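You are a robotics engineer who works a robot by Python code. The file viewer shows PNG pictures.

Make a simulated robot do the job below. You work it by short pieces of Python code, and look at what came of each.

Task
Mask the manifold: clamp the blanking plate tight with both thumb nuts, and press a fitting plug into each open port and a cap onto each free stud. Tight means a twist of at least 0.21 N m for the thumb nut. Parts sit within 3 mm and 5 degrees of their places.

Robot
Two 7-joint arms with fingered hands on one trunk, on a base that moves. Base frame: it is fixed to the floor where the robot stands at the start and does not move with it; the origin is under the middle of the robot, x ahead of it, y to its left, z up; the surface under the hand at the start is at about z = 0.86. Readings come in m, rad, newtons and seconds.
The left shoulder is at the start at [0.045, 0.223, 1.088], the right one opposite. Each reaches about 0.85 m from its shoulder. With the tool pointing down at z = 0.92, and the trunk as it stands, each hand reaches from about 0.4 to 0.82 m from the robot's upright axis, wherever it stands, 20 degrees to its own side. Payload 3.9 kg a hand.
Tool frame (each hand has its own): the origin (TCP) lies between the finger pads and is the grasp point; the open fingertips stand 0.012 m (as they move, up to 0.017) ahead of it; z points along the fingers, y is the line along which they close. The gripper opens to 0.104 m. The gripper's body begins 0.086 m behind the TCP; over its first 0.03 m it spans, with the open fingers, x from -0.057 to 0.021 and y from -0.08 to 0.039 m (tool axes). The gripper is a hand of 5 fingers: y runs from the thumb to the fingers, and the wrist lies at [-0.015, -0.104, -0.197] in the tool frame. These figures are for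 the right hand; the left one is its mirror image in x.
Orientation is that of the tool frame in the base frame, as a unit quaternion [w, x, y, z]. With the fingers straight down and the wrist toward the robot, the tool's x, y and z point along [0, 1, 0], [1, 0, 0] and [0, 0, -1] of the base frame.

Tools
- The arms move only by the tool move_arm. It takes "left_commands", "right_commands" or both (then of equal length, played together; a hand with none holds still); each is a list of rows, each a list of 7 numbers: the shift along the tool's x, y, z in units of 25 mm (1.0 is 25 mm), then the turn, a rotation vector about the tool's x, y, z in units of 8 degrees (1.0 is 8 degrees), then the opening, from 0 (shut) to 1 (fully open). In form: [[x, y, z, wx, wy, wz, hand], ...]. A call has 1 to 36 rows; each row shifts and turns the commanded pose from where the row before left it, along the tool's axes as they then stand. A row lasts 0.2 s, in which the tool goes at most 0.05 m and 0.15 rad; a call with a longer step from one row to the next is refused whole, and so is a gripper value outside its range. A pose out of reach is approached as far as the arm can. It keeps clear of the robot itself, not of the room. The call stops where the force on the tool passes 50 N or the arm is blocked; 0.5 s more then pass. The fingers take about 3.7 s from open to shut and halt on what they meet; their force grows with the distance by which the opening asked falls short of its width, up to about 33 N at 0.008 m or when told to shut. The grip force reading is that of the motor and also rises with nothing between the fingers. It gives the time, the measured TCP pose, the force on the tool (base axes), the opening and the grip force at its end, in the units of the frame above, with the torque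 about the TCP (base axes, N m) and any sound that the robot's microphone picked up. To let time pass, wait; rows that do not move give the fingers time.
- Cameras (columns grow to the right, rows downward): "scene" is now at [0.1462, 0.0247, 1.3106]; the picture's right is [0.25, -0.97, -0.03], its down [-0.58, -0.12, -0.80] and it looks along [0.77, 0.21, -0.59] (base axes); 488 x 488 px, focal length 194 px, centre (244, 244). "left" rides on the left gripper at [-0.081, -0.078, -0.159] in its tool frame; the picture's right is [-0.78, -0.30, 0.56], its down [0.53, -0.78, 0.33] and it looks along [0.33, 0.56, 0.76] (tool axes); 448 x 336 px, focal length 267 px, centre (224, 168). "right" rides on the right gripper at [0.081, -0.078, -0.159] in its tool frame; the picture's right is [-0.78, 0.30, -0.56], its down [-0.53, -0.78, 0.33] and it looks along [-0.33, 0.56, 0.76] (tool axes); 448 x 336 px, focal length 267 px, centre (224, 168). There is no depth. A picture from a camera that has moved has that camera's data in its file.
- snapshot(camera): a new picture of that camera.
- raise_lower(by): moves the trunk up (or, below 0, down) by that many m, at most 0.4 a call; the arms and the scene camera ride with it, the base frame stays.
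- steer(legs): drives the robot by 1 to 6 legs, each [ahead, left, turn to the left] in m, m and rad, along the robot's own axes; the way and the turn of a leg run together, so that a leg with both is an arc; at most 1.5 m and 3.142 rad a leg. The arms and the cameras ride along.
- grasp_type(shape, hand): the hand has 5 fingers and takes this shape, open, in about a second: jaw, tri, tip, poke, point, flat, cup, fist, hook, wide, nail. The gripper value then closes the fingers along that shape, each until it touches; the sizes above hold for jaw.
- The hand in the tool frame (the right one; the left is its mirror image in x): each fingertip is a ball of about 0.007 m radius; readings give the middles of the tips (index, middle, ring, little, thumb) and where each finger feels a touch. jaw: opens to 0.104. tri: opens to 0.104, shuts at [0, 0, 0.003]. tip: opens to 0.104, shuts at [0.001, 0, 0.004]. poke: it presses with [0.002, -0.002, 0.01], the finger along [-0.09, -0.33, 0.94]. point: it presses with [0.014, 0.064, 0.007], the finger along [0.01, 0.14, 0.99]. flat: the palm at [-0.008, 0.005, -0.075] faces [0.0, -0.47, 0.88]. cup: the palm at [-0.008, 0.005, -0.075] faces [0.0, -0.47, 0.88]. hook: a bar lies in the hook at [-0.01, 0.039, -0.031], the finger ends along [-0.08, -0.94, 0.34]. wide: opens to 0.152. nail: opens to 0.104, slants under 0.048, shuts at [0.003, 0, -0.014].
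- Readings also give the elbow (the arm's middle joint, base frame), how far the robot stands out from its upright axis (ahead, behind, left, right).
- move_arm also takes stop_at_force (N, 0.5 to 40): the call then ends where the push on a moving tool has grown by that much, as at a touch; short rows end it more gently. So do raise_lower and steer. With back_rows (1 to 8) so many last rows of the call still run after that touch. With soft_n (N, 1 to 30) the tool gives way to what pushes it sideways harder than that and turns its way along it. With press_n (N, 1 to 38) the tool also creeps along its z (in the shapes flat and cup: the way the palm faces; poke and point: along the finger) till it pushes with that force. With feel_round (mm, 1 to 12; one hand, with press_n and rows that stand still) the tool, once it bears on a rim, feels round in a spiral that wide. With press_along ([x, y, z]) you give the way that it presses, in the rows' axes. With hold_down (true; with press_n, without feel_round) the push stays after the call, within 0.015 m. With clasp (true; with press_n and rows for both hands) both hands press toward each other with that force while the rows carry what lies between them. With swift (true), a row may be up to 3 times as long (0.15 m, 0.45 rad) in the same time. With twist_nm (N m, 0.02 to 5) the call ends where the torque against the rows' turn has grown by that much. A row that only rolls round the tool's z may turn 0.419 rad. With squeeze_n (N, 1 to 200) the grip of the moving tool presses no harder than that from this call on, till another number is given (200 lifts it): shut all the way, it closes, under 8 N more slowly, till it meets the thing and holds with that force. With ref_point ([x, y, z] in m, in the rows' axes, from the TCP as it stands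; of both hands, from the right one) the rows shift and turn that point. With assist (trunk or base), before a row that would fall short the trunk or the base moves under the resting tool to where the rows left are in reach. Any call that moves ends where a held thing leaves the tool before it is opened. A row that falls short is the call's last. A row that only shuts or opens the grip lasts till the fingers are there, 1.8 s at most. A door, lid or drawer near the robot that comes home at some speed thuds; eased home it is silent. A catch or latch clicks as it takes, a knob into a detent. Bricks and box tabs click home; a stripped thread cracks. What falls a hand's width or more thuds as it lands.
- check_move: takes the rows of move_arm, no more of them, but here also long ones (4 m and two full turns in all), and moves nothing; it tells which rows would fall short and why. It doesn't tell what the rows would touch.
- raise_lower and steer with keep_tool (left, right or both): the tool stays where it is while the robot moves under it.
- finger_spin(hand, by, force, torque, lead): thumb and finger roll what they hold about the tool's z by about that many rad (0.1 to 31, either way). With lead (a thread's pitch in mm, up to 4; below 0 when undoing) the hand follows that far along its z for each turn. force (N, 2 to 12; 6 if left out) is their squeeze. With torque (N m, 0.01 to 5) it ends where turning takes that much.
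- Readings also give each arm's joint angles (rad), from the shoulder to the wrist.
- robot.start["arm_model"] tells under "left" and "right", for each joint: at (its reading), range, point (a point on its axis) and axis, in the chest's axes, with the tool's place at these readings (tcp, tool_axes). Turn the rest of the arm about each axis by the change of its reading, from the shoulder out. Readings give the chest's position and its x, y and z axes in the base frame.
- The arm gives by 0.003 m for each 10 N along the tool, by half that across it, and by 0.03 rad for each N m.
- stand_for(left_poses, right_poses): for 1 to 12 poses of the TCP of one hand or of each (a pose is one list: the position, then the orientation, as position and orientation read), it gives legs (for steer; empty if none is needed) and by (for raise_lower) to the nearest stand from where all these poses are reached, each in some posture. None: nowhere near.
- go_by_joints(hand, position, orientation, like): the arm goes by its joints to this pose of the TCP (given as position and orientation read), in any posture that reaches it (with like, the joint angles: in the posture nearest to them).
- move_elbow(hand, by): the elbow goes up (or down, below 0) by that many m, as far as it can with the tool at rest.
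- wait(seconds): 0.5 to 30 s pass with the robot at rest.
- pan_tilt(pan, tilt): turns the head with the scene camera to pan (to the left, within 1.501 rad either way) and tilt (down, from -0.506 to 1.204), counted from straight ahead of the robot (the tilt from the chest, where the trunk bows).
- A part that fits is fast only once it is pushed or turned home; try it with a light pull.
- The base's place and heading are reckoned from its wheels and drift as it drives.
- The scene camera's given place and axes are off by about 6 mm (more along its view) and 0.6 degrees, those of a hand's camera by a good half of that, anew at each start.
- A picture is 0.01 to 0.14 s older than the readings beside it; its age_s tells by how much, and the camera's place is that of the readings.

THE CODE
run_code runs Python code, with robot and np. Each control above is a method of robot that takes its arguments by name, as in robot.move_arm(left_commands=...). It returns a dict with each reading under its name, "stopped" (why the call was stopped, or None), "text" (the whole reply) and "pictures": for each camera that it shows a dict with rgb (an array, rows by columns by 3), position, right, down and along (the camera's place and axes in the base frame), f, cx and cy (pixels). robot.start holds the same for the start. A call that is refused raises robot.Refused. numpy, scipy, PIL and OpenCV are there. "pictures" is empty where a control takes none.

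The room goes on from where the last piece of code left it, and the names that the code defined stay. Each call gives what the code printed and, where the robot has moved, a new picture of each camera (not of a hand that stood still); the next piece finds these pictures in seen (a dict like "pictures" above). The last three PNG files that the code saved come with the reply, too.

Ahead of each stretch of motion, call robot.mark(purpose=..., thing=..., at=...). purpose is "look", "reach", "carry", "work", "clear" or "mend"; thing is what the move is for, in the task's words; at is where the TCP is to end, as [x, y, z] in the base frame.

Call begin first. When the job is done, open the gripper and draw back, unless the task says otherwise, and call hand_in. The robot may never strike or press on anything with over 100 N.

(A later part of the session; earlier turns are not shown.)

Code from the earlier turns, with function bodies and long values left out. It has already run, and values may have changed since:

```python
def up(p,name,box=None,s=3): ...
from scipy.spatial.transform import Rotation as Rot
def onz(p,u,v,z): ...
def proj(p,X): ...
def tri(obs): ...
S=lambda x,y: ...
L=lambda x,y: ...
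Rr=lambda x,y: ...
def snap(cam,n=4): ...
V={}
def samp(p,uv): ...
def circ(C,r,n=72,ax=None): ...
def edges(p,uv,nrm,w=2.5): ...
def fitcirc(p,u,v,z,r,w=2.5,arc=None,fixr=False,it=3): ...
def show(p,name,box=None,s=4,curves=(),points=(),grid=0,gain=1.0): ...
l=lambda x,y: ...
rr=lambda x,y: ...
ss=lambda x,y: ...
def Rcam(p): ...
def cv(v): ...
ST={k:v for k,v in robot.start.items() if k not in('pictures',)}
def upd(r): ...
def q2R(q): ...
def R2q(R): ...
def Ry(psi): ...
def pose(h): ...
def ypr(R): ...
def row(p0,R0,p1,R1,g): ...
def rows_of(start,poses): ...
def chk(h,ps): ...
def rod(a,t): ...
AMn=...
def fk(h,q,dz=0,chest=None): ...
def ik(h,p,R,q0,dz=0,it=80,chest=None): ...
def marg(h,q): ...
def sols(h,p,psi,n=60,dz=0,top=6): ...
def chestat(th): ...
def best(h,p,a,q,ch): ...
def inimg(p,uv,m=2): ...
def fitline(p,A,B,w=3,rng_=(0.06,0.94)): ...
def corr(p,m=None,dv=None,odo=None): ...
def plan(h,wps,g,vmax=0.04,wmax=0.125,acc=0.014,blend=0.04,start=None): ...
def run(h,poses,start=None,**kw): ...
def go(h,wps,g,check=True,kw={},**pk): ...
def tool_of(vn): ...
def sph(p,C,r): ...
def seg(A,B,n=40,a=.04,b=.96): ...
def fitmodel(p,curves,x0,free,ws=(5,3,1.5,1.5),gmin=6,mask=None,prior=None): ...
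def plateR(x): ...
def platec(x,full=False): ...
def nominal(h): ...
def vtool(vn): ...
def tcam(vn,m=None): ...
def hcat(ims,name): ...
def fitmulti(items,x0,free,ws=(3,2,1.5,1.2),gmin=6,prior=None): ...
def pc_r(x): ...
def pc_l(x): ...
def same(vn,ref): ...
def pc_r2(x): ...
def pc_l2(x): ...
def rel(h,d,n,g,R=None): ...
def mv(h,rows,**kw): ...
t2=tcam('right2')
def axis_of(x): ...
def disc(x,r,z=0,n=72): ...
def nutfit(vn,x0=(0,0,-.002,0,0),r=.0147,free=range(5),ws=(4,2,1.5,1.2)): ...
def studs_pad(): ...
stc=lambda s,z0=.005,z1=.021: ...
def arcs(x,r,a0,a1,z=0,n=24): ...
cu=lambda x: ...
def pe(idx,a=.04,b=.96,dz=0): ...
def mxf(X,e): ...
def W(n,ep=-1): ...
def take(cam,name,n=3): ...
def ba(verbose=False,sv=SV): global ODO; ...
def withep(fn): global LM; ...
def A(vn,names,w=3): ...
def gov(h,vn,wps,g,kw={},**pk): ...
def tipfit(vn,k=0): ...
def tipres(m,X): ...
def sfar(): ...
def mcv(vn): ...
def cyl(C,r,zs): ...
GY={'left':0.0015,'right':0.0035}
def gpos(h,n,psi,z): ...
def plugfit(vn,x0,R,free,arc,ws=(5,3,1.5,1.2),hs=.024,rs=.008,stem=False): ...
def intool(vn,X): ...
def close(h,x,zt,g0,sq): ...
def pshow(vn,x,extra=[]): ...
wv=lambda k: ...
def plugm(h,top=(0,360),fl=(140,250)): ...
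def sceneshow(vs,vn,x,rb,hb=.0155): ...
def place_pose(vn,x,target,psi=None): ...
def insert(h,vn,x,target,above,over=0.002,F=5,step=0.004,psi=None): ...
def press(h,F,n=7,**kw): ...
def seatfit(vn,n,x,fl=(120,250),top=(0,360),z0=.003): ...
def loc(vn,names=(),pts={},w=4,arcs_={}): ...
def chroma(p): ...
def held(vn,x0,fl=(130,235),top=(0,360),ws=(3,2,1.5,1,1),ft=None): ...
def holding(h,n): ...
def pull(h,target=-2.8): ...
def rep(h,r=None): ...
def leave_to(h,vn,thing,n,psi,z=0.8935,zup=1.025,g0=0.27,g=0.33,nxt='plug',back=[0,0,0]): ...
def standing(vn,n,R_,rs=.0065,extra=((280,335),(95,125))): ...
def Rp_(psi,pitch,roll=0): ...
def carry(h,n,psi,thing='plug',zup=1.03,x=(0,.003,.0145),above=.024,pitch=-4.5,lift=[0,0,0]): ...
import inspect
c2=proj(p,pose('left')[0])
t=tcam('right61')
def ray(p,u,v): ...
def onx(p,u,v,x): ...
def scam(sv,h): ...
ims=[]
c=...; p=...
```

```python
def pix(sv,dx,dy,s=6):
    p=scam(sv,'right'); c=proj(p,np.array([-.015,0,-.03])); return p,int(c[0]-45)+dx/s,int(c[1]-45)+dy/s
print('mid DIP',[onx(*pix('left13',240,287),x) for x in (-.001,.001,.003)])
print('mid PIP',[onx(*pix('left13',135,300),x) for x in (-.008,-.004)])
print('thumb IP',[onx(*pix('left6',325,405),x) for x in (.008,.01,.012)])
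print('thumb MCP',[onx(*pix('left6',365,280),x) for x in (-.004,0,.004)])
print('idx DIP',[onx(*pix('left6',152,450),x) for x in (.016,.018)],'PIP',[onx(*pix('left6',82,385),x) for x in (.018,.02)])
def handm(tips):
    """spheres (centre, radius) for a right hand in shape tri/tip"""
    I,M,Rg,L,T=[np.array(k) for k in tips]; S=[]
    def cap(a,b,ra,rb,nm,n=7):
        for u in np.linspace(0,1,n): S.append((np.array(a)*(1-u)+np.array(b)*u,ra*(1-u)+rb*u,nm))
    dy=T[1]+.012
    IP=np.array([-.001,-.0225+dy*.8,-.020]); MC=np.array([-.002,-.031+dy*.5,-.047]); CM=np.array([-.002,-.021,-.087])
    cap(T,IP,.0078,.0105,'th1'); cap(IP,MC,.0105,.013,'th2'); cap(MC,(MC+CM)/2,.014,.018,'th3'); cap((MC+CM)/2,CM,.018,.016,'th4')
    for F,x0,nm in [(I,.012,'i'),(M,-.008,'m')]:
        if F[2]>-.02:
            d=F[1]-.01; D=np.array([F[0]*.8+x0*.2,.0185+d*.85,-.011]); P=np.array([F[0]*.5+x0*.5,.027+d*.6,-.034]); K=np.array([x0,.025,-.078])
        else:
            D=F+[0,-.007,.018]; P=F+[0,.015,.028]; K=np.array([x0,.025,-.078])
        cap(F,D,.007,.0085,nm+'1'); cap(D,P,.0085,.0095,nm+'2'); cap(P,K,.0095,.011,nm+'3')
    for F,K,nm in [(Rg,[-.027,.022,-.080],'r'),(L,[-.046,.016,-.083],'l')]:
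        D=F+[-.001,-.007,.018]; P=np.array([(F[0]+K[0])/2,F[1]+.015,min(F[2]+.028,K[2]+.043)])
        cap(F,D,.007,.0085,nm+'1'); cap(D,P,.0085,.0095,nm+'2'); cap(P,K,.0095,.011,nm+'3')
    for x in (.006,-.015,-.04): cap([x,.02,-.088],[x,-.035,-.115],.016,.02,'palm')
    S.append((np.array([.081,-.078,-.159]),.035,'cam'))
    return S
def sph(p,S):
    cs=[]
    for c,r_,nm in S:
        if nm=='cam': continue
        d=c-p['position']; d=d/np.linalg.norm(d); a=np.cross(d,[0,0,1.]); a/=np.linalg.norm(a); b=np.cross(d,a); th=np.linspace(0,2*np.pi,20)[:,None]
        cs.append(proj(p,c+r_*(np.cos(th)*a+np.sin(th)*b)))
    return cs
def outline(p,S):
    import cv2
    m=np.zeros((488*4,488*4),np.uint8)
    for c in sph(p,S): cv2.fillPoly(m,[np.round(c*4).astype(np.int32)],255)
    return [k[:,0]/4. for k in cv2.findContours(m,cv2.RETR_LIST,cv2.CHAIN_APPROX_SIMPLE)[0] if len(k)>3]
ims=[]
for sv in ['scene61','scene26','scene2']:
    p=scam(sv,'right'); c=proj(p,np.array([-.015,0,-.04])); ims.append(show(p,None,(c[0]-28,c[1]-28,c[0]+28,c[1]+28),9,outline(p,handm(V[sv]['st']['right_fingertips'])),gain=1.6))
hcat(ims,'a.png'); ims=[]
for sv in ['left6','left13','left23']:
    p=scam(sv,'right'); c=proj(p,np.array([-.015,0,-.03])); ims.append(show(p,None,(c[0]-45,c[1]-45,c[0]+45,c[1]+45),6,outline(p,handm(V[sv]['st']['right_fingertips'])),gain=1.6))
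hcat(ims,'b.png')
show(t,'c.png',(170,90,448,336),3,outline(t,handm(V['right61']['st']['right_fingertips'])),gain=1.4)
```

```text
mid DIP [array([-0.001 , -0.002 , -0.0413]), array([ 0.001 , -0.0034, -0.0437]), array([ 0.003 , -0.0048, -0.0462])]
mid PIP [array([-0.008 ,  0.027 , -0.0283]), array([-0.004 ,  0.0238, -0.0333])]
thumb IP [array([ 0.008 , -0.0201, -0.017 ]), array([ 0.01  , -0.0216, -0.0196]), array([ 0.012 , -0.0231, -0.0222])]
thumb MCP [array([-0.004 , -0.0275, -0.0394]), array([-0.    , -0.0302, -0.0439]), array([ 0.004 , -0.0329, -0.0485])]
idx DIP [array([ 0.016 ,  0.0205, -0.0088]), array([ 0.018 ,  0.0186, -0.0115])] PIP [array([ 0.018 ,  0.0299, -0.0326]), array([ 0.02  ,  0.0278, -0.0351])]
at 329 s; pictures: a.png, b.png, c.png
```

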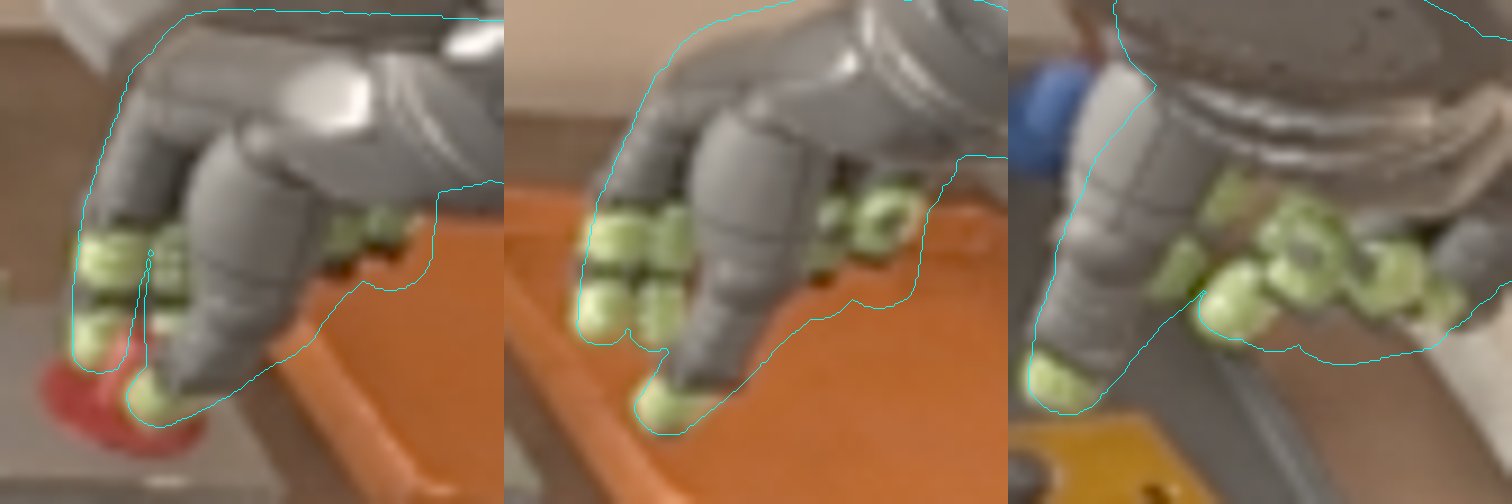

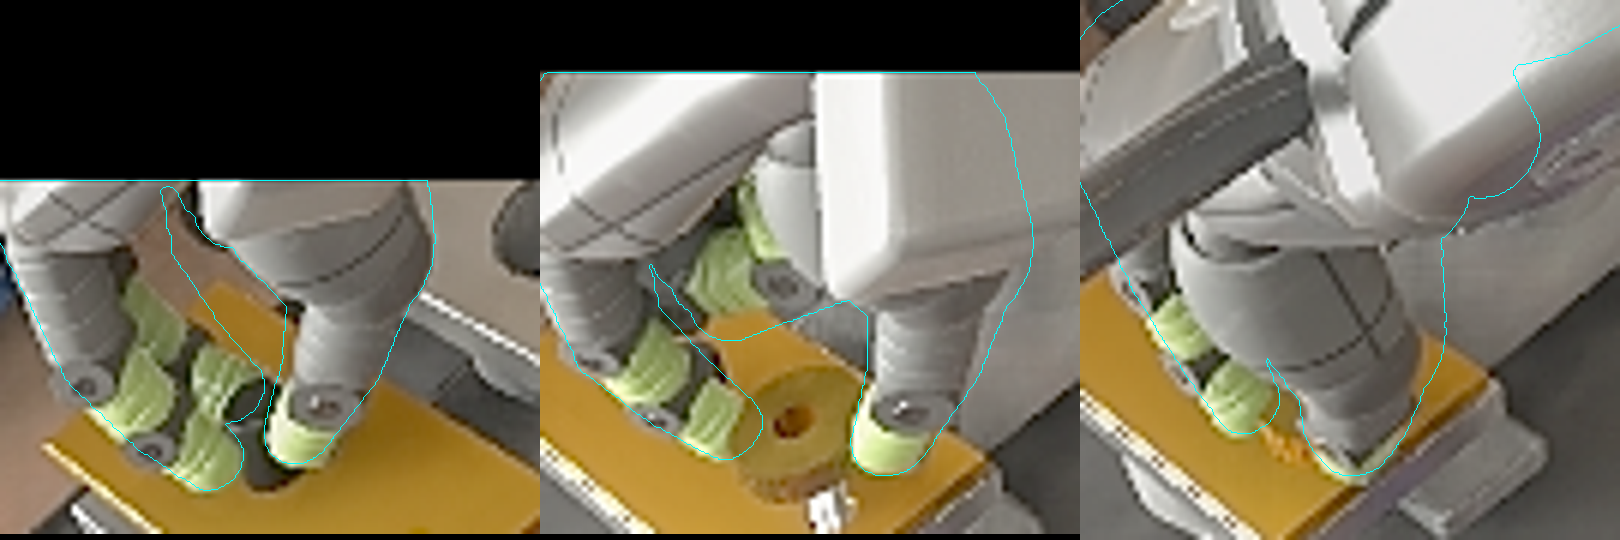

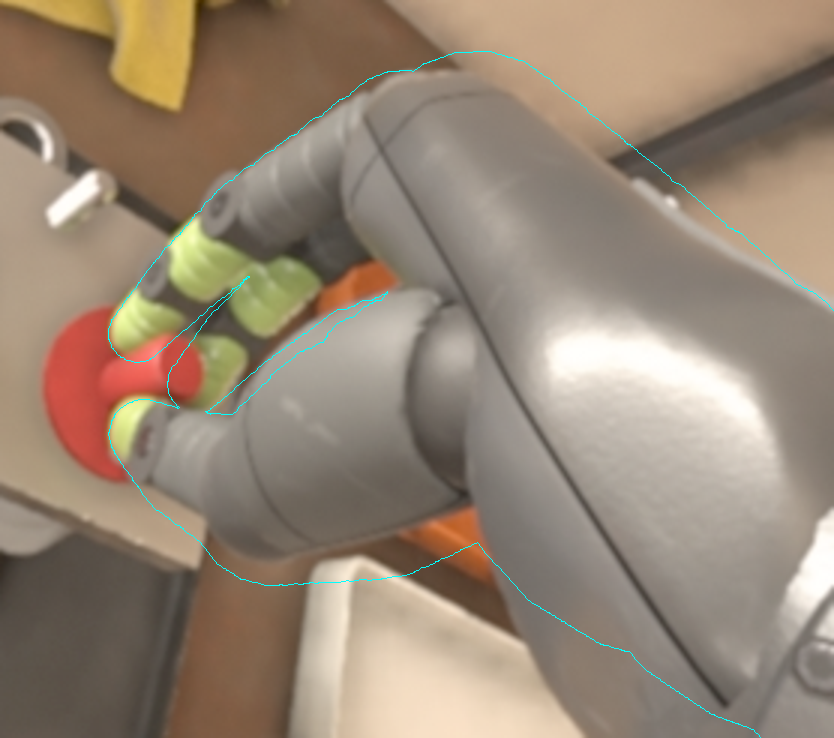

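```python
def boxd(X,c,z0,z1):
    a=c[1][:2]-c[0][:2]; b=c[3][:2]-c[0][:2]; m=np.mean(c,0)[:2]; la,lb=np.linalg.norm(a),np.linalg.norm(b)
    q=np.stack([np.abs((X[:,:2]-m)@a/la)-la/2,np.abs((X[:,:2]-m)@b/lb)-lb/2,np.abs(X[:,2]-(z0+z1)/2)-(z1-z0)/2],1)
    return np.linalg.norm(np.maximum(q,0),axis=1)+np.minimum(q.max(1),0)
def cyld(X,c,r_,z0,z1):
    q=np.stack([np.linalg.norm(X[:,:2]-c[:2],axis=1)-r_,np.abs(X[:,2]-(z0+z1)/2)-(z1-z0)/2],1)
    return np.linalg.norm(np.maximum(q,0),axis=1)+np.minimum(q.max(1),0)
OB={'face':lambda X:boxd(X,[W('tc%d'%i) for i in (1,2,3,4)],.87,.957),'pad':lambda X:boxd(X,[W('pc%d'%i) for i in (1,2,3,4)],.90,.94)}
for n in ['s1','s2','s3']: OB[n]=lambda X,n=n:cyld(X,W(n),.004,.95,.980)
for n in ['port1','port2','port3','port4']: OB[n]=lambda X,n=n:cyld(X,W(n),.008,.95,.984)
for n in ['cap1','cap2','cap3']: OB[n]=lambda X,n=n:cyld(X,W(n),.008,.86,.889)
OB['pinkf']=lambda X:np.minimum(cyld(X,W('pinkf'),.006,.86,.902),cyld(X,W('pinkf'),.0096,.86,.879))
OB['purplef']=lambda X:np.minimum(cyld(X,W('purplef'),.008,.86,.902),cyld(X,W('purplef'),.0264,.86,.879))
OB['knob']=lambda X:cyld(X,W('big'),.009,.93,.965); OB['nutn']=lambda X:cyld(X,W('sn'),.015,.93,.958)
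def clear(h,p,R,tips,skip=(),k=3):
    S=handm(tips); X=R.apply(np.array([s[0] for s in S])*([1,1,1] if h=='right' else [-1,1,1]))+p; rr=np.array([s[1] for s in S]); o=[]
    for n,f in OB.items():
        if n in skip: continue
        d=f(X)-rr; i=d.argmin(); o.append((round(d[i]*1000,1),n,S[i][2]))
    return [(float(a),b,c) for a,b,c in sorted(o)[:k]]
T0=V['right61']['st']['right_fingertips']; T33=V['right59']['st']['right_fingertips']; T20=(np.array(T0)*.45+np.array(T33)*.55).tolist()
for b in ['boss2','boss1']:
    for a in [-50,-40,-30,-20,-10,0,20,45]:
        R=Rp_(a,-4.5); p=W(b)+[0,0,.0035]-R.apply([0.001,.002,.0145])
        print(b,a,clear('right',p,R,T0,k=2),clear('right',p,R,T20,k=2))
```

```text
boss2 -50 [(-4.4, 's3', 'l2'), (7.9, 'face', 'r2')] [(-4.1, 's3', 'l2'), (5.9, 'face', 'l2')]
boss2 -40 [(-4.3, 's3', 'l2'), (8.0, 'face', 'th2')] [(-4.0, 's3', 'l2'), (5.9, 'face', 'th2')]
boss2 -30 [(-3.8, 's3', 'l1'), (3.8, 'face', 'th2')] [(-5.4, 's3', 'l1'), (1.1, 'face', 'th2')]
boss2 -20 [(-1.2, 's3', 'l1'), (0.3, 'face', 'th2')] [(-3.3, 's3', 'l1'), (-3.2, 'face', 'th2')]
boss2 -10 [(-2.4, 'face', 'th2'), (5.2, 's3', 'l1')] [(-6.6, 'face', 'th2'), (3.3, 's3', 'l1')]
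boss2 0 [(-4.5, 'face', 'th2'), (6.2, 's3', 'th3')] [(-8.9, 'face', 'th2'), (5.7, 's3', 'th3')]
boss2 20 [(-6.1, 'face', 'th2'), (-4.1, 's3', 'th3')] [(-9.9, 'face', 'th2'), (-6.6, 's3', 'th3')]
boss2 45 [(-3.0, 'face', 'th2'), (-0.9, 's3', 'th3')] [(-7.6, 'face', 'th2'), (-2.9, 's3', 'th3')]
boss1 -50 [(-5.1, 's1', 'l2'), (7.3, 'face', 'r2')] [(-5.9, 's1', 'l2'), (5.9, 'face', 'l2')]
boss1 -40 [(-3.7, 's1', 'l1'), (7.2, 'face', 'th2')] [(-6.4, 's1', 'l1'), (5.1, 'face', 'th2')]
boss1 -30 [(1.5, 's1', 'l1'), (2.9, 'face', 'th2')] [(-0.6, 's1', 'l1'), (0.2, 'face', 'th2')]
boss1 -20 [(-0.5, 'face', 'th2'), (8.1, 's1', 'th3')] [(-4.1, 'face', 'th2'), (6.8, 's1', 'l1')]
boss1 -10 [(-3.3, 'face', 'th2'), (2.0, 's1', 'th3')] [(-7.5, 'face', 'th2'), (1.2, 's1', 'th3')]
boss1 0 [(-5.4, 'face', 'th2'), (-3.3, 's1', 'th3')] [(-9.5, 'face', 'th2'), (-5.1, 's1', 'th3')]
boss1 20 [(-6.9, 'face', 'th2'), (-5.9, 's1', 'th3')] [(-10.5, 'face', 'th2'), (-9.0, 's1', 'th3')]
boss1 45 [(-3.9, 'face', 'th2'), (7.1, 's1', 'th3')] [(-8.4, 'face', 'th2'), (6.5, 's1', 'th3')]
at 329 s; pictures: none, as the robot has not moved
```

```python
print(AMn['right']['rg'],AMn['left']['rg'])
print(ST['right_joint angles'],ST['left_joint angles'])
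for h,angs in [('right',[-40,-30,-20,-10,0,45,55,65,75]),('left',[-50,-40,-30,-20,-10,0,45,55,65])]:
  for b in ['boss2','boss1']:
    for a in angs:
        o=[]
        for pi,ro in [(-4.5,0),(3,0),(8,0),(3,8),(3,-8)]:
            R=Rp_(a,pi,ro); ax=R.inv().apply([0,0,-1.]); x=np.array([0.002*(1 if h=='right' else -1),.001,.004])+ax*0.0135
            p=W(b)+[0,0,.0035]-R.apply(x); c0=clear(h,p,R,T0,k=1)[0]; c1=clear(h,p,R,T20,k=1)[0]
            o.append('%5.1f/%5.1f %-4s'%(c0[0],c1[0],c1[1]))
        print(h,b,a,' | '.join(o))
```

```text
[[-1.1519  2.9671]
 [-0.4014  2.5656]
 [-2.5656  2.5656]
 [ 0.0349  2.5133]
 [-2.8623  2.8623]
 [-2.0071  2.0071]
 [-3.002   3.002 ]] [[-1.1519  2.9671]
 [-0.4014  2.5656]
 [-2.5656  2.5656]
 [ 0.0349  2.5133]
 [-2.8623  2.8623]
 [-2.0071  2.0071]
 [-3.002   3.002 ]]
[1.819, 0.749, -1.496, 1.677, -1.998, 1.255, -2.25] [2.059, 0.965, -1.78, 2.023, 1.194, -1.3, 1.211]
right boss2 -40  -2.9/ -4.6 s3   |   1.0/ -2.2 s3   |   4.1/  0.1 s3   |  -5.7/ -9.8 s3   |   9.2/  6.1 s3  
right boss2 -30  -1.0/ -5.2 s3   |   4.1/  0.0 s3   |   8.2/  4.2 s3   |  -0.2/ -2.8 s3   |  11.3/  7.2 s3  
right boss2 -20   2.0/ -1.5 face |   6.0/  2.3 face |   8.4/  4.5 face |   3.2/ -0.5 face |   8.7/  4.9 face
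right boss2 -10  -0.4/ -4.2 face |   3.9/ -0.2 face |   6.7/  2.2 face |   1.7/ -2.5 face |   6.1/  1.9 face
right boss2 0  -2.1/ -6.4 face |   2.6/ -1.9 face |   5.5/  0.6 face |   0.9/ -3.7 face |   4.1/ -0.4 face
right boss2 45  -0.0/ -4.2 face |   4.7/  0.1 face |   7.7/  2.6 face |   6.0/  1.2 face |   3.3/ -1.2 face
right boss2 55   2.5/ -1.5 face |   7.0/  2.6 face |   9.7/  5.1 face |   8.9/  4.4 face |   5.0/  0.7 face
right boss2 65   5.8/  2.2 face |   9.8/  6.0 face |  12.2/  8.2 face |  12.3/  8.4 face |   7.3/  3.4 face
right boss2 75   9.8/  6.6 face |  13.1/  9.9 face |  15.1/ 11.8 face |  16.1/ 12.8 face |  10.0/  6.9 face
right boss1 -40  -0.3/ -4.8 s1   |   6.0/  2.0 s1   |  10.3/  6.6 s1   |   4.0/  1.4 s1   |  11.7/  7.3 s1  
right boss1 -30   4.3/  1.3 face |   7.7/  4.6 face |   9.7/  6.6 face |   4.4/  1.4 face |  10.8/  7.7 face
right boss1 -20   1.1/ -2.3 face |   5.1/  1.4 face |   7.5/  3.6 face |   2.3/ -1.4 face |   7.8/  4.0 face
right boss1 -10  -1.2/ -5.1 face |   3.1/ -1.1 face |   5.8/  1.3 face |   0.6/ -3.3 face |   5.2/  1.0 face
right boss1 0  -2.8/ -7.3 face |   1.7/ -2.7 face |   4.7/ -0.3 face |  -0.0/ -4.4 face |   3.3/ -1.3 face
right boss1 45  -0.8/ -5.1 face |   3.8/ -0.8 face |   6.8/  1.7 face |   5.1/  0.3 face |   2.5/ -2.0 face
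right boss1 55   1.7/ -2.3 face |   6.1/  1.8 face |   8.8/  4.2 face |   8.0/  3.5 face |   4.1/ -0.1 face
right boss1 65   5.0/  1.3 face |   8.9/  5.1 face |  11.3/  7.3 face |  11.4/  7.5 face |   6.4/  2.6 face
right boss1 75   8.9/  5.8 face |  12.2/  9.0 face |  14.2/ 10.9 face |  15.2/ 11.9 face |   9.2/  6.0 face
left boss2 -50  19.5/ 18.0 face |  21.2/ 19.7 face |  22.3/ 20.6 face |  17.3/ 15.9 face |  24.7/ 23.1 face
left boss2 -40  14.7/ 12.4 face |  17.3/ 14.9 face |  18.8/ 16.3 face |  13.6/ 11.4 face |  20.6/ 18.1 face
left boss2 -30  10.3/  7.2 face |  13.6/ 10.4 face |  15.5/ 12.3 face |  10.3/  7.3 face |  16.5/ 13.4 face
left boss2 -20   6.3/  2.7 face |  10.2/  6.4 face |  12.5/  8.6 face |   7.6/  3.8 face |  12.7/  8.9 face
left boss2 -10   2.9/ -1.1 face |   7.3/  3.0 face |  10.0/  5.4 face |   5.2/  1.0 face |   9.3/  4.9 face
left boss2 0   0.2/ -3.9 face |   5.0/  0.3 face |   7.9/  2.9 face |   3.5/ -1.0 face |   6.3/  1.5 face
left boss2 45  -3.4/ -6.6 face |   2.4/ -2.1 face |   5.4/  0.4 face |   3.9/ -0.7 face |   0.8/ -3.7 face
left boss2 55  -0.7/ -4.5 face |   3.7/ -0.5 face |   6.5/  2.0 face |   5.8/  1.5 face |   1.1/ -2.7 face
left boss2 65   1.6/ -1.9 face |   5.7/  1.9 face |   8.1/  4.2 face |   8.3/  4.5 face |   2.5/ -0.8 face
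left boss1 -50  18.6/ 17.1 face |  20.3/ 18.8 face |  21.4/ 19.7 face |  16.4/ 15.0 face |  23.8/ 22.2 face
left boss1 -40  13.8/ 11.5 face |  16.4/ 14.0 face |  17.9/ 15.4 face |  12.8/ 10.5 face |  19.7/ 17.2 face
left boss1 -30   9.4/  6.4 face |  12.7/  9.5 face |  14.6/ 11.4 face |   9.5/  6.5 face |  15.6/ 12.5 face
left boss1 -20   5.4/  1.8 face |   9.3/  5.5 face |  11.7/  7.7 face |   6.7/  3.0 face |  11.8/  8.0 face
left boss1 -10   2.0/ -1.9 face |   6.4/  2.1 face |   9.1/  4.5 face |   4.4/  0.2 face |   8.4/  4.0 face
left boss1 0  -0.6/ -4.8 face |   4.1/ -0.5 face |   7.0/  2.0 face |   2.6/ -1.8 face |   5.4/  0.6 face
left boss1 45  -2.9/ -7.5 face |   1.6/ -2.9 face |   4.6/ -0.5 face |   3.1/ -1.6 face |  -0.1/ -4.5 face
left boss1 55  -1.5/ -5.4 face |   2.9/ -1.3 face |   5.6/  1.1 face |   5.0/  0.7 face |   0.6/ -3.5 face
left boss1 65   0.8/ -2.7 face |   4.8/  1.1 face |   7.3/  3.3 face |   7.4/  3.6 face |   2.1/ -1.7 face
at 329 s; pictures: none, as the robot has not moved
```

```python
def bestR(h,p,R,q):
    q,e=ik(h,np.array(p),R,q); rg=AMn[h]['rg']
    for i in range(25):
        g=1/(q-rg[:,0]+.05)**3-1/(rg[:,1]-q+.05)**3
        pp,RR,J,A=fk(h,q); Jm=np.r_[np.cross(A,pp-J).T,A.T]; n=np.linalg.svd(Jm)[2][-1]
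        q2,e2=ik(h,np.array(p),R,q+0.06*n*np.sign(n@g))
        if e2<1e-3: q,e=q2,e2
    return q,e
q0=ST['right_joint angles']
for n,z,o in [('greenf',.896,(0,9,-7)),('boss2',.935,(-28,4,-7)),('boss2',.935,(70,-4,0)),('boss2',.935,(60,3,0)),('yellowf',.896,(-28,9,-7)),('yellowf',.896,(0,9,-7)),('boss1',.935,(-30,4,-7)),('boss1',.935,(70,-4,0))]:
    p=np.r_[W(n)[:2],z]; q,e=bestR('right',p,Rp_(*o),q0); t_=chk('right',[(pose('right')[0]+[0,0,.05],20),(p+[0,0,.1],Rp_(*o)),(p,Rp_(*o))])['text']
    print(n,o,np.round(q,2),round(e,4),t_[:200].replace('\n',' '))
for k,v in V.items():
    p=cv(k); X=W('yellowf'); u=proj(p,X); d=(X-p['position'])@p['along']
    if v['cam']=='right' and d>0 and 10<u[0]<438 and 10<u[1]<326: print(k,np.round(u),round(d,2))
```

```text
greenf (0, 9, -7) [ 2.12  0.43 -1.95  2.09 -1.77  1.46 -1.28] 0.0 every row is in reach right fingertips at the last pose, as now bent (base frame): [[0.499, 0.044, 0.889], [0.495, 0.027, 0.894], [0.496, 0.02, 0.964], [0.496, 0.009, 0.971], [0.478, 0.036, 0.895]]
boss2 (-28, 4, -7) [ 1.89  0.04 -1.88  0.71 -1.8   1.53 -1.78] 0.0 every row is in reach right fingertips at the last pose, as now bent (base frame): [[0.765, 0.071, 0.93], [0.753, 0.057, 0.934], [0.746, 0.054, 1.004], [0.74, 0.044, 1.012], [0.742, 0.073, 0.935]]
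boss2 (70, -4, 0) [ 1.88  0.75 -1.72  1.39 -1.67  0.78 -3.  ] 0.1707 right hand would fall short: row 2, 3 (row 2: joint 7 at its end (1 is at the shoulder); short by 0.045 m and 0.419 rad; another posture of the arm reaches the last pose; with assist the robot looks f
boss2 (60, 3, 0) [ 1.88  0.57 -1.74  1.23 -1.54  0.91 -3.  ] 0.0833 right hand would fall short: row 2, 3 (row 2: joint 7 at its end (1 is at the shoulder); short by 0.036 m and 0.262 rad; another posture of the arm reaches the last pose; with assist the robot looks f
yellowf (-28, 9, -7) [ 1.76  0.16 -1.72  0.51 -1.9   1.43 -2.07] 0.0 every row is in reach right fingertips at the last pose, as now bent (base frame): [[0.818, -0.028, 0.891], [0.806, -0.042, 0.896], [0.804, -0.048, 0.965], [0.799, -0.058, 0.973], [0.795, -0.026, 0.89
yellowf (0, 9, -7) [ 1.78  0.34 -1.71  0.78 -1.84  1.25 -2.43] 0.0 every row is in reach right fingertips at the last pose, as now bent (base frame): [[0.816, -0.023, 0.891], [0.811, -0.041, 0.896], [0.813, -0.047, 0.965], [0.813, -0.059, 0.973], [0.794, -0.032, 0.89
boss1 (-30, 4, -7) [ 1.78 -0.4  -1.48  0.13 -2.21  1.6  -1.91] 0.0008 right hand would fall short: row 2, 3 (row 2: the arm is stretched; short by 0.012 m and 0.052 rad; another posture of the arm reaches the last pose; with assist the robot looks for a place from which
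boss1 (70, -4, 0) [ 1.86  0.42 -1.74  1.27 -1.55  0.76 -3.  ] 0.0708 right hand would fall short: row 2, 3 (row 2: joint 7 at its end (1 is at the shoulder); short by 0.061 m and 0.297 rad; another posture of the arm reaches the last pose; with assist the robot looks f
right0 [142. 120.] 0.58
right1 [212. 181.] 0.63
right2 [141.  12.] 0.31
right9 [170. 112.] 0.31
right10 [222.  77.] 0.25
right11 [228.  69.] 0.24
right12 [228.  68.] 0.24
right16 [325. 109.] 0.48
right19 [404. 320.] 0.39
right20 [400. 303.] 0.41
right21 [397. 277.] 0.42
right22 [390. 245.] 0.44
right23 [381. 210.] 0.46
right24 [184. 161.] 0.3
right29 [184. 160.] 0.3
right39 [185. 161.] 0.3
right43 [183. 160.] 0.3
right51 [184. 161.] 0.3
right52 [239. 140.] 0.24
right53 [274. 210.] 0.38
right54 [274. 211.] 0.37
right55 [353. 144.] 0.37
right56 [299. 234.] 0.4
right57 [306. 232.] 0.39
right58 [308. 232.] 0.39
right59 [382. 144.] 0.42
right60 [236. 197.] 0.36
right61 [243. 192.] 0.34
at 329 s; pictures: scene
```

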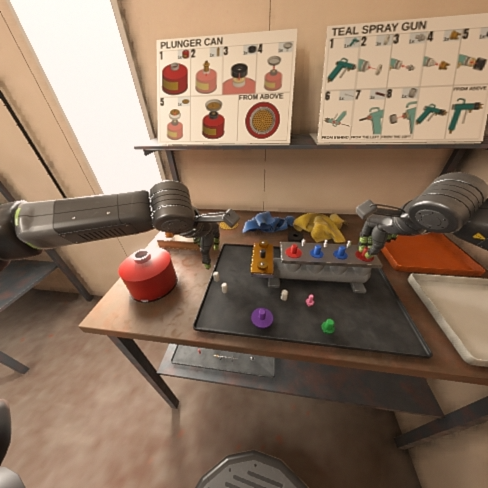

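```python
GC={'right':np.array([0.0005,0.003,0.004]),'left':np.array([-0.0005,GY['left'],0.004])}; print(GY)
def leave2(h,vn,thing,tg,R,zup=1.025,g0=0.27,g=0.33,nxt='plug',back=[0,0,0],via=[],d0=[0,0,0]):
    s0=vtool(vn); robot.mark(purpose='clear',thing=thing,at=[float(s0[0][0]),float(s0[0][1]),zup])
    r=mv(h,[[d0[0]/.025,d0[1]/.025,d0[2]/.025,0,0,0,g0]])
    assert not any(k is not None for k in (r.get(h+'_touch') or [])),'still touching'
    robot.mark(purpose='reach',thing=nxt,at=[float(x) for x in tg])
    p0,R0=pose(h)
    return gov(h,None,[(np.r_[p0[:2],zup]+back,R0)]+via+[(np.r_[tg[:2],zup],R),(tg,R)],g,acc=0.009,vmax=0.036,blend=0.03)
def standing2(vn,n,R_,rs=.0065,extra=((280,335),(95,125))):
    h=V[vn]['cam']; m=(lambda a,b:(a,b)) if h=='left' else (lambda a,b:(180-b,180-a))
    s0=vtool(vn); a=s0[1].inv().apply([0,0,-1.]); X=W(n)
    tox=lambda y:np.r_[intool(vn,X+[y[0],y[1],0]),-a[1],a[0],R_,rs,.0229,.0032]
    def mod(y): x=tox(y); return plugm(h)(x)+[arcs(x,x[5],*m(*e)) for e in extra]
    y=fitmulti([(tcam(vn),mod)],[0.,0.],[0,1],ws=(3,2,1.2,1),gmin=3); print('off map',y,'seen',tox(y)[:5]); return tox(y)
R=Rp_(0,9,-7); tg=W('greenf')+[0,0,.0135]-R.apply(GC['right']); print(tg,clear('right',tg,R,T33))
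r=leave2('right','right61','plug',tg,R)
take('right','right62'); xg=standing2('right62','greenf',.0139); pshow('right62',xg).save('a.png')
```

```text
{'left': 0.0015, 'right': 0.0035}
[0.4861 0.0382 0.8968] [(31.8, 'pinkf', 'i2'), (85.0, 'face', 'i3'), (93.6, 'cap3', 'i2')]
t 331.3 right [ 0.6873 -0.002   0.9764] ypr [20.2 -3.5 -0.2] F [0.9, 0.4, -0.5] T [-0.03, 0.0, 0.01] w 0.0286 gf 0.0
   right_mean force : [-0.61, -0.21, -0.31]
t 334.6 right [0.4865 0.0363 0.8971] ypr [-0.1  8.9 -7. ] F [1.1, -0.2, -0.2] T [-0.04, 0.05, -0.02] w 0.0343 gf 0.0
fit n [127] med 0.2 sd [0.07 0.08]
off map [ 0.001  -0.0004] seen [ 0.0022  0.0066  0.0176 -0.1556  0.1205]
at 335 s; pictures: scene, right, a.png
```

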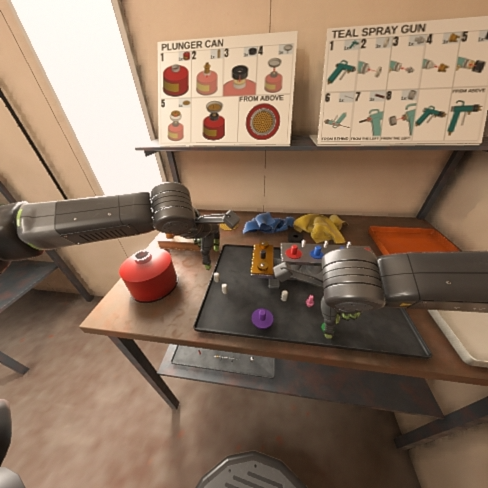

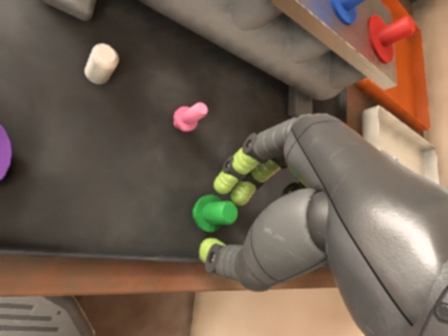

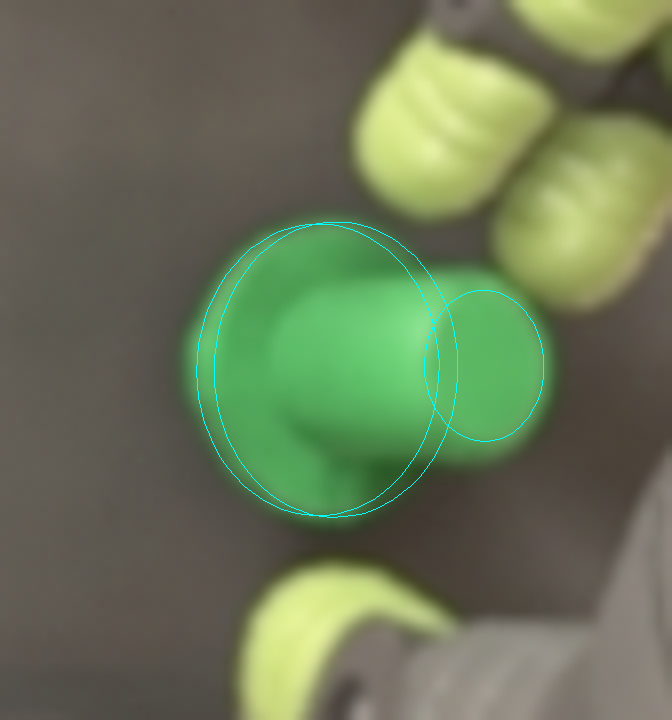

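```python
def close2(h,x,hc,g0,sq,c=(0.0005,0.002,0.004)):
    d=(x[:3]-axis_of(x).apply([0,0,hc])-np.array(c))/.025
    return mv(h,[[float(d[0]),float(d[1]),float(d[2]),0,0,0,g0],[0,0,0,0,0,0,0]],squeeze_n=sq)
r=close2('right',xg,.0135,0.25,18); holding('right',3)
take('right','right63'); x0=xg.copy(); x0[1]-=.0025; xg2=held('right63',x0,fl=(110,250)); pshow('right63',xg2).save('a.png')
```

```text
t 337.5 right [0.4898 0.0363 0.897 ] ypr [-0.1  8.9 -7.2] F [0.0, -0.9, 2.5] T [-0.01, 0.0, 0.01] w 0.008 gf 17.8
   right_touch : [[0.0056, 0.0063, 0.0039], [-0.0059, 0.0068, 0.0022], None, None, [0.0004, -0.007, 0.0016]]
fit n [79] med 0.2 sd [0.11 0.16 9.99 8.11]
right63 held [0.0012 0.0028 0.0176] tilt [-1.6  5.4]
at 338 s; pictures: scene, right, a.png
```

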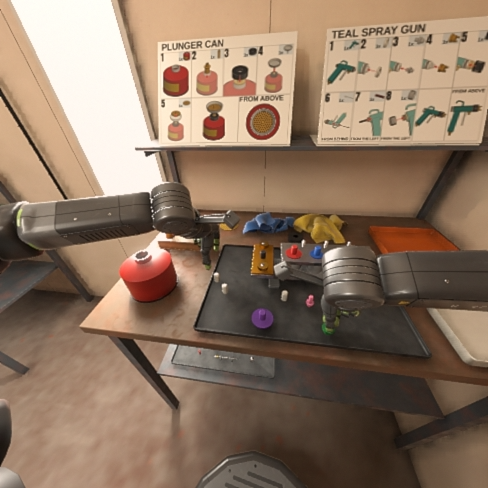

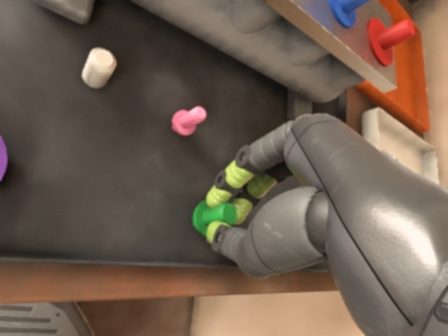

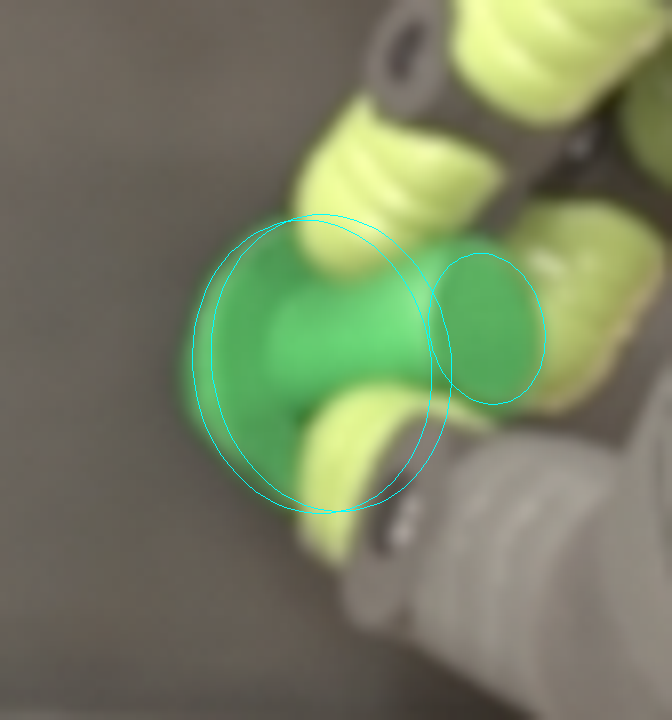

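```python
def ppose(x,target,psi):
    R=Ry(psi); a=R.apply(axis_of(x).apply([0,0,1.])); v=np.cross(a,[0,0,-1.]); R2=Rot.from_rotvec(v/max(np.linalg.norm(v),1e-9)*np.arcsin(np.linalg.norm(v)))*R
    return np.array(target)-R2.apply(x[:3]),R2
def carry2(h,x,target,psi,above,thing='plug',zup=1.032,via=[],kw={}):
    tp,R=ppose(x,target,psi); p0,R0=pose(h)
    robot.mark(purpose='carry',thing=thing,at=[float(k) for k in tp])
    return gov(h,None,[(np.r_[p0[:2],zup],R0)]+via+[(np.r_[tp[:2],zup],R),(tp+[0,0,above],R)],0,kw,acc=0.01,blend=0.025)
for a in (-24,-27,-30,-33):
    tp,R=ppose(xg2,W('boss2')+[0,0,.0035],a); print(a,clear('right',tp,R,ST['right_fingertips'],k=2),clear('right',tp,R,T20,k=2))
r=carry2('right',xg2,W('boss2')+[0,0,.0035],-27,.026)
take('right','right64'); take('scene','scene64'); xg3=held('right64',xg2,fl=(110,250)); pshow('right64',xg3).save('a.png')
```

```text
-24 [(8.7, 's3', 'l1'), (8.9, 'face', 'th2')] [(5.3, 's3', 'l1'), (5.4, 'face', 'th2')]
-27 [(8.1, 's3', 'l1'), (9.9, 'face', 'th2')] [(4.8, 's3', 'l1'), (6.6, 'face', 'th2')]
-30 [(7.7, 's3', 'l1'), (11.0, 'face', 'th2')] [(4.6, 's3', 'l1'), (7.9, 'face', 'th2')]
-33 [(7.1, 's3', 'l2'), (12.1, 'face', 'th2')] [(4.6, 's3', 'l2'), (9.3, 'face', 'th2')]
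t 341.2 right [0.7499 0.0723 0.961 ] ypr [-27.2   1.5  -5.3] F [0.7, 0.7, 0.8] T [0.04, -0.02, 0.01] w 0.0072 gf 18.3
   right_touch : [[0.0068, 0.0065, 0.0043], [-0.0052, 0.0061, 0.0033], None, None, [-0.0002, -0.0064, 0.0019]]
fit n [79] med 0.19 sd [ 0.17  0.19 10.19  8.85]
right64 held [0.0018 0.0024 0.0176] tilt [0.5 5.9]
at 341 s; pictures: scene, right, a.png
```

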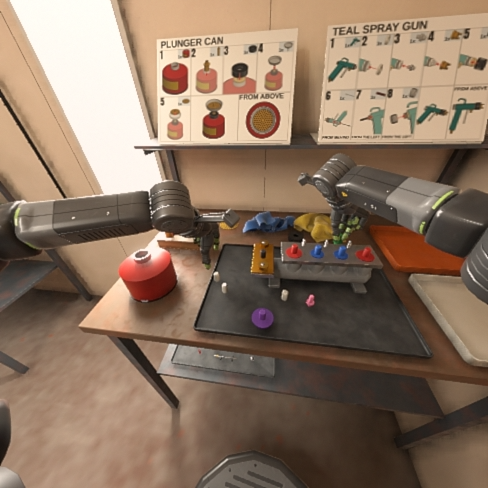

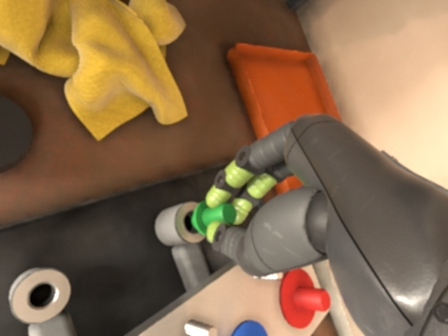

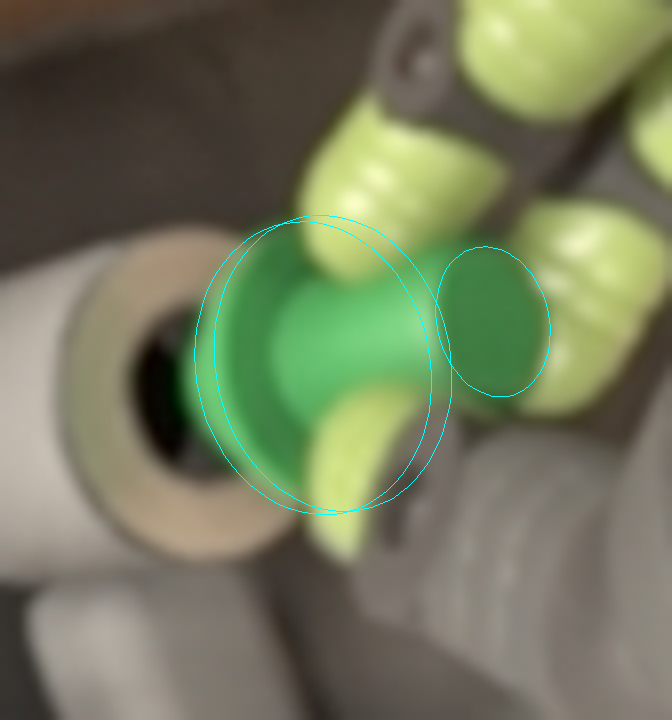

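```python
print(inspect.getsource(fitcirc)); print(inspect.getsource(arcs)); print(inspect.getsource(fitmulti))
p=cv('right64')
for n,r_,arc in [('boss1',.0143,None),('boss1',.0063,None),('boss2',.0172,[(-10,150)]),('boss2',.009,[(-10,150)])]:
    X=W(n); f=fitcirc(p,*proj(p,X),X[2],r_,w=3,**({'arc':arc} if arc else {})); print(n,{k:v for k,v in f.items() if k!='pts'},X)
show(p,'a.png',(0,170,340,336),4,[proj(p,W(n)+r_*np.c_[np.cos(np.linspace(0,6.3,40)),np.sin(np.linspace(0,6.3,40)),np.zeros(40)]) for n,r_ in [('boss1',.0143),('boss1',.0063),('boss2',.0172),('boss2',.009),('r4s',.0224),('b3s',.018)]])
t=tcam('right64'); t2=tcam('right62')
hcat([show(t,None,(180,190,245,245),12,gain=1.3,grid=10),show(t2,None,(180,185,245,240),12,gain=1.3,grid=10)],'b.png')
hcat([pshow('right64',xg3,[disc(xg3,.008,.016)]),pshow('right62',xg,[disc(xg,.008,.016)])],'c.png')
```

```text
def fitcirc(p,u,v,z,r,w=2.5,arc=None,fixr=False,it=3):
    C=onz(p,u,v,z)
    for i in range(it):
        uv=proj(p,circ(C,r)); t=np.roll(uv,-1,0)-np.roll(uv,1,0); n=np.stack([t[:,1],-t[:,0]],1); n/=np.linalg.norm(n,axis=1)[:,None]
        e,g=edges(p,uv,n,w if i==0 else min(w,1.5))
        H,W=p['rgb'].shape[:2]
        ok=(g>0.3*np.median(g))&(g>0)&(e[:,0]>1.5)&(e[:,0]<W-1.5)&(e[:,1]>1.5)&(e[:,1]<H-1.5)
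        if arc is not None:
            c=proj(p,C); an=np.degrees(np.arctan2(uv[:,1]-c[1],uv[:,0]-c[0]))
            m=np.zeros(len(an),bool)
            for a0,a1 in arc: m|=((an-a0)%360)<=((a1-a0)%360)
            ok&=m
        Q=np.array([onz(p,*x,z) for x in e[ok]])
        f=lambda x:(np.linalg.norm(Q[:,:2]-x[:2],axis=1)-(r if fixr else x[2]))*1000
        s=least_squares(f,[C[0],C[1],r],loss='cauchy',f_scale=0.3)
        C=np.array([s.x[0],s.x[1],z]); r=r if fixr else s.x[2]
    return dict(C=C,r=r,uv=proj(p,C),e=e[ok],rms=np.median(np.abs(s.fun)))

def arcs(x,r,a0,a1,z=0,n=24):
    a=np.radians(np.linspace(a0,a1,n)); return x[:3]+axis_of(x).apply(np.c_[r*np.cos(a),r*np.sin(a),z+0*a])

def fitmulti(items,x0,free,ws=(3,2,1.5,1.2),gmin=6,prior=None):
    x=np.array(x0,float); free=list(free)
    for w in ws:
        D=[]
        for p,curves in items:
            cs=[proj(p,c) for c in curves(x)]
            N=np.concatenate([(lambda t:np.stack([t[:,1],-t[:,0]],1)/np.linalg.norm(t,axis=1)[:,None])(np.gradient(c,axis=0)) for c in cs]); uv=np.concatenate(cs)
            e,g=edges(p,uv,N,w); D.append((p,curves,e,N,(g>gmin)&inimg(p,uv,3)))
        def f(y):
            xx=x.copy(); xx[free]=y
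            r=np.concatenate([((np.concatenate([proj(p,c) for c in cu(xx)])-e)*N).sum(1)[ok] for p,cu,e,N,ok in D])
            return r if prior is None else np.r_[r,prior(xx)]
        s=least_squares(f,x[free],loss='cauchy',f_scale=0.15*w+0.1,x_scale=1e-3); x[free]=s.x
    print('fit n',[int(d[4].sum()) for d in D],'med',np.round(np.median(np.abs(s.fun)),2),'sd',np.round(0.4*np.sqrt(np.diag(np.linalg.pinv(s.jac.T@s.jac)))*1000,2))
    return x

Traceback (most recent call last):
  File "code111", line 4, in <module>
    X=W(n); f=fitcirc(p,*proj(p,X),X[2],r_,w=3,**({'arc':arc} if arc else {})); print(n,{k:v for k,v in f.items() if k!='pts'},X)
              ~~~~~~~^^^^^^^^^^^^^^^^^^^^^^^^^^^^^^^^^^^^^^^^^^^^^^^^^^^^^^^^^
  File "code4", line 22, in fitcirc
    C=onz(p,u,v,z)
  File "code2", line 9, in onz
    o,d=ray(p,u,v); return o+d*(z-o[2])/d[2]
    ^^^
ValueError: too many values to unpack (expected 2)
at 341 s; pictures: none, as the robot has not moved
```

```python
def ray(p,u,v):
    d=np.array(p['along'])+(u-p['cx'])/p['f']*np.array(p['right'])+(v-p['cy'])/p['f']*np.array(p['down']); return np.array(p['position']),d/np.linalg.norm(d)
def onx(p,u,v,x): o,d=ray(p,u,v); return o+d*(x-o[0])/d[0]
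p=cv('right64'); print(onz(p,*proj(p,W('boss1')),W('boss1')[2]),W('boss1'))
for n,r_,arc in [('boss1',.0143,None),('boss1',.0063,None),('boss2',.0172,[(60,290)]),('boss2',.009,[(80,260)])]:
    X=W(n); f=fitcirc(p,*proj(p,X),X[2],r_,w=3,**({'arc':arc} if arc else {})); print(n,{k:v for k,v in f.items() if k!='e'},X)
show(p,'a.png',(0,170,340,336),4,[proj(p,circ(W(n),r_)) for n,r_ in [('boss1',.0143),('boss1',.0063),('boss2',.0172),('boss2',.009),('r4s',.0224),('b3s',.018)]])
t=tcam('right64'); t2=tcam('right62')
hcat([show(t,None,(180,190,245,245),12,gain=1.3,grid=10),show(t2,None,(180,185,245,240),12,gain=1.3,grid=10)],'b.png')
hcat([pshow('right64',xg3,[disc(xg3,.008,.016)]),pshow('right62',xg,[disc(xg,.008,.016)])],'c.png')
```

```text
[0.7076 0.1715 0.9142] [0.7076 0.1715 0.9142]
boss1 {'C': array([0.7075, 0.1707, 0.9142]), 'r': np.float64(0.014184572103942361), 'uv': array([ 41.9951, 295.3324]), 'rms': np.float64(0.20814507077564476)} [0.7076 0.1715 0.9142]
boss1 {'C': array([0.7076, 0.1704, 0.9142]), 'r': np.float64(0.006113829840014589), 'uv': array([ 42.6498, 295.2063]), 'rms': np.float64(0.07315804590281175)} [0.7076 0.1715 0.9142]
boss2 {'C': array([0.7508, 0.0696, 0.9142]), 'r': np.float64(0.017219789485562676), 'uv': array([192.8791, 221.9625]), 'rms': np.float64(0.1756058424797341)} [0.7518 0.0701 0.9142]
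boss2 {'C': array([0.7509, 0.0682, 0.9142]), 'r': np.float64(0.009649141628055873), 'uv': array([194.3015, 221.9001]), 'rms': np.float64(0.10029894576178179)} [0.7518 0.0701 0.9142]
at 341 s; pictures: a.png, b.png, c.png
```

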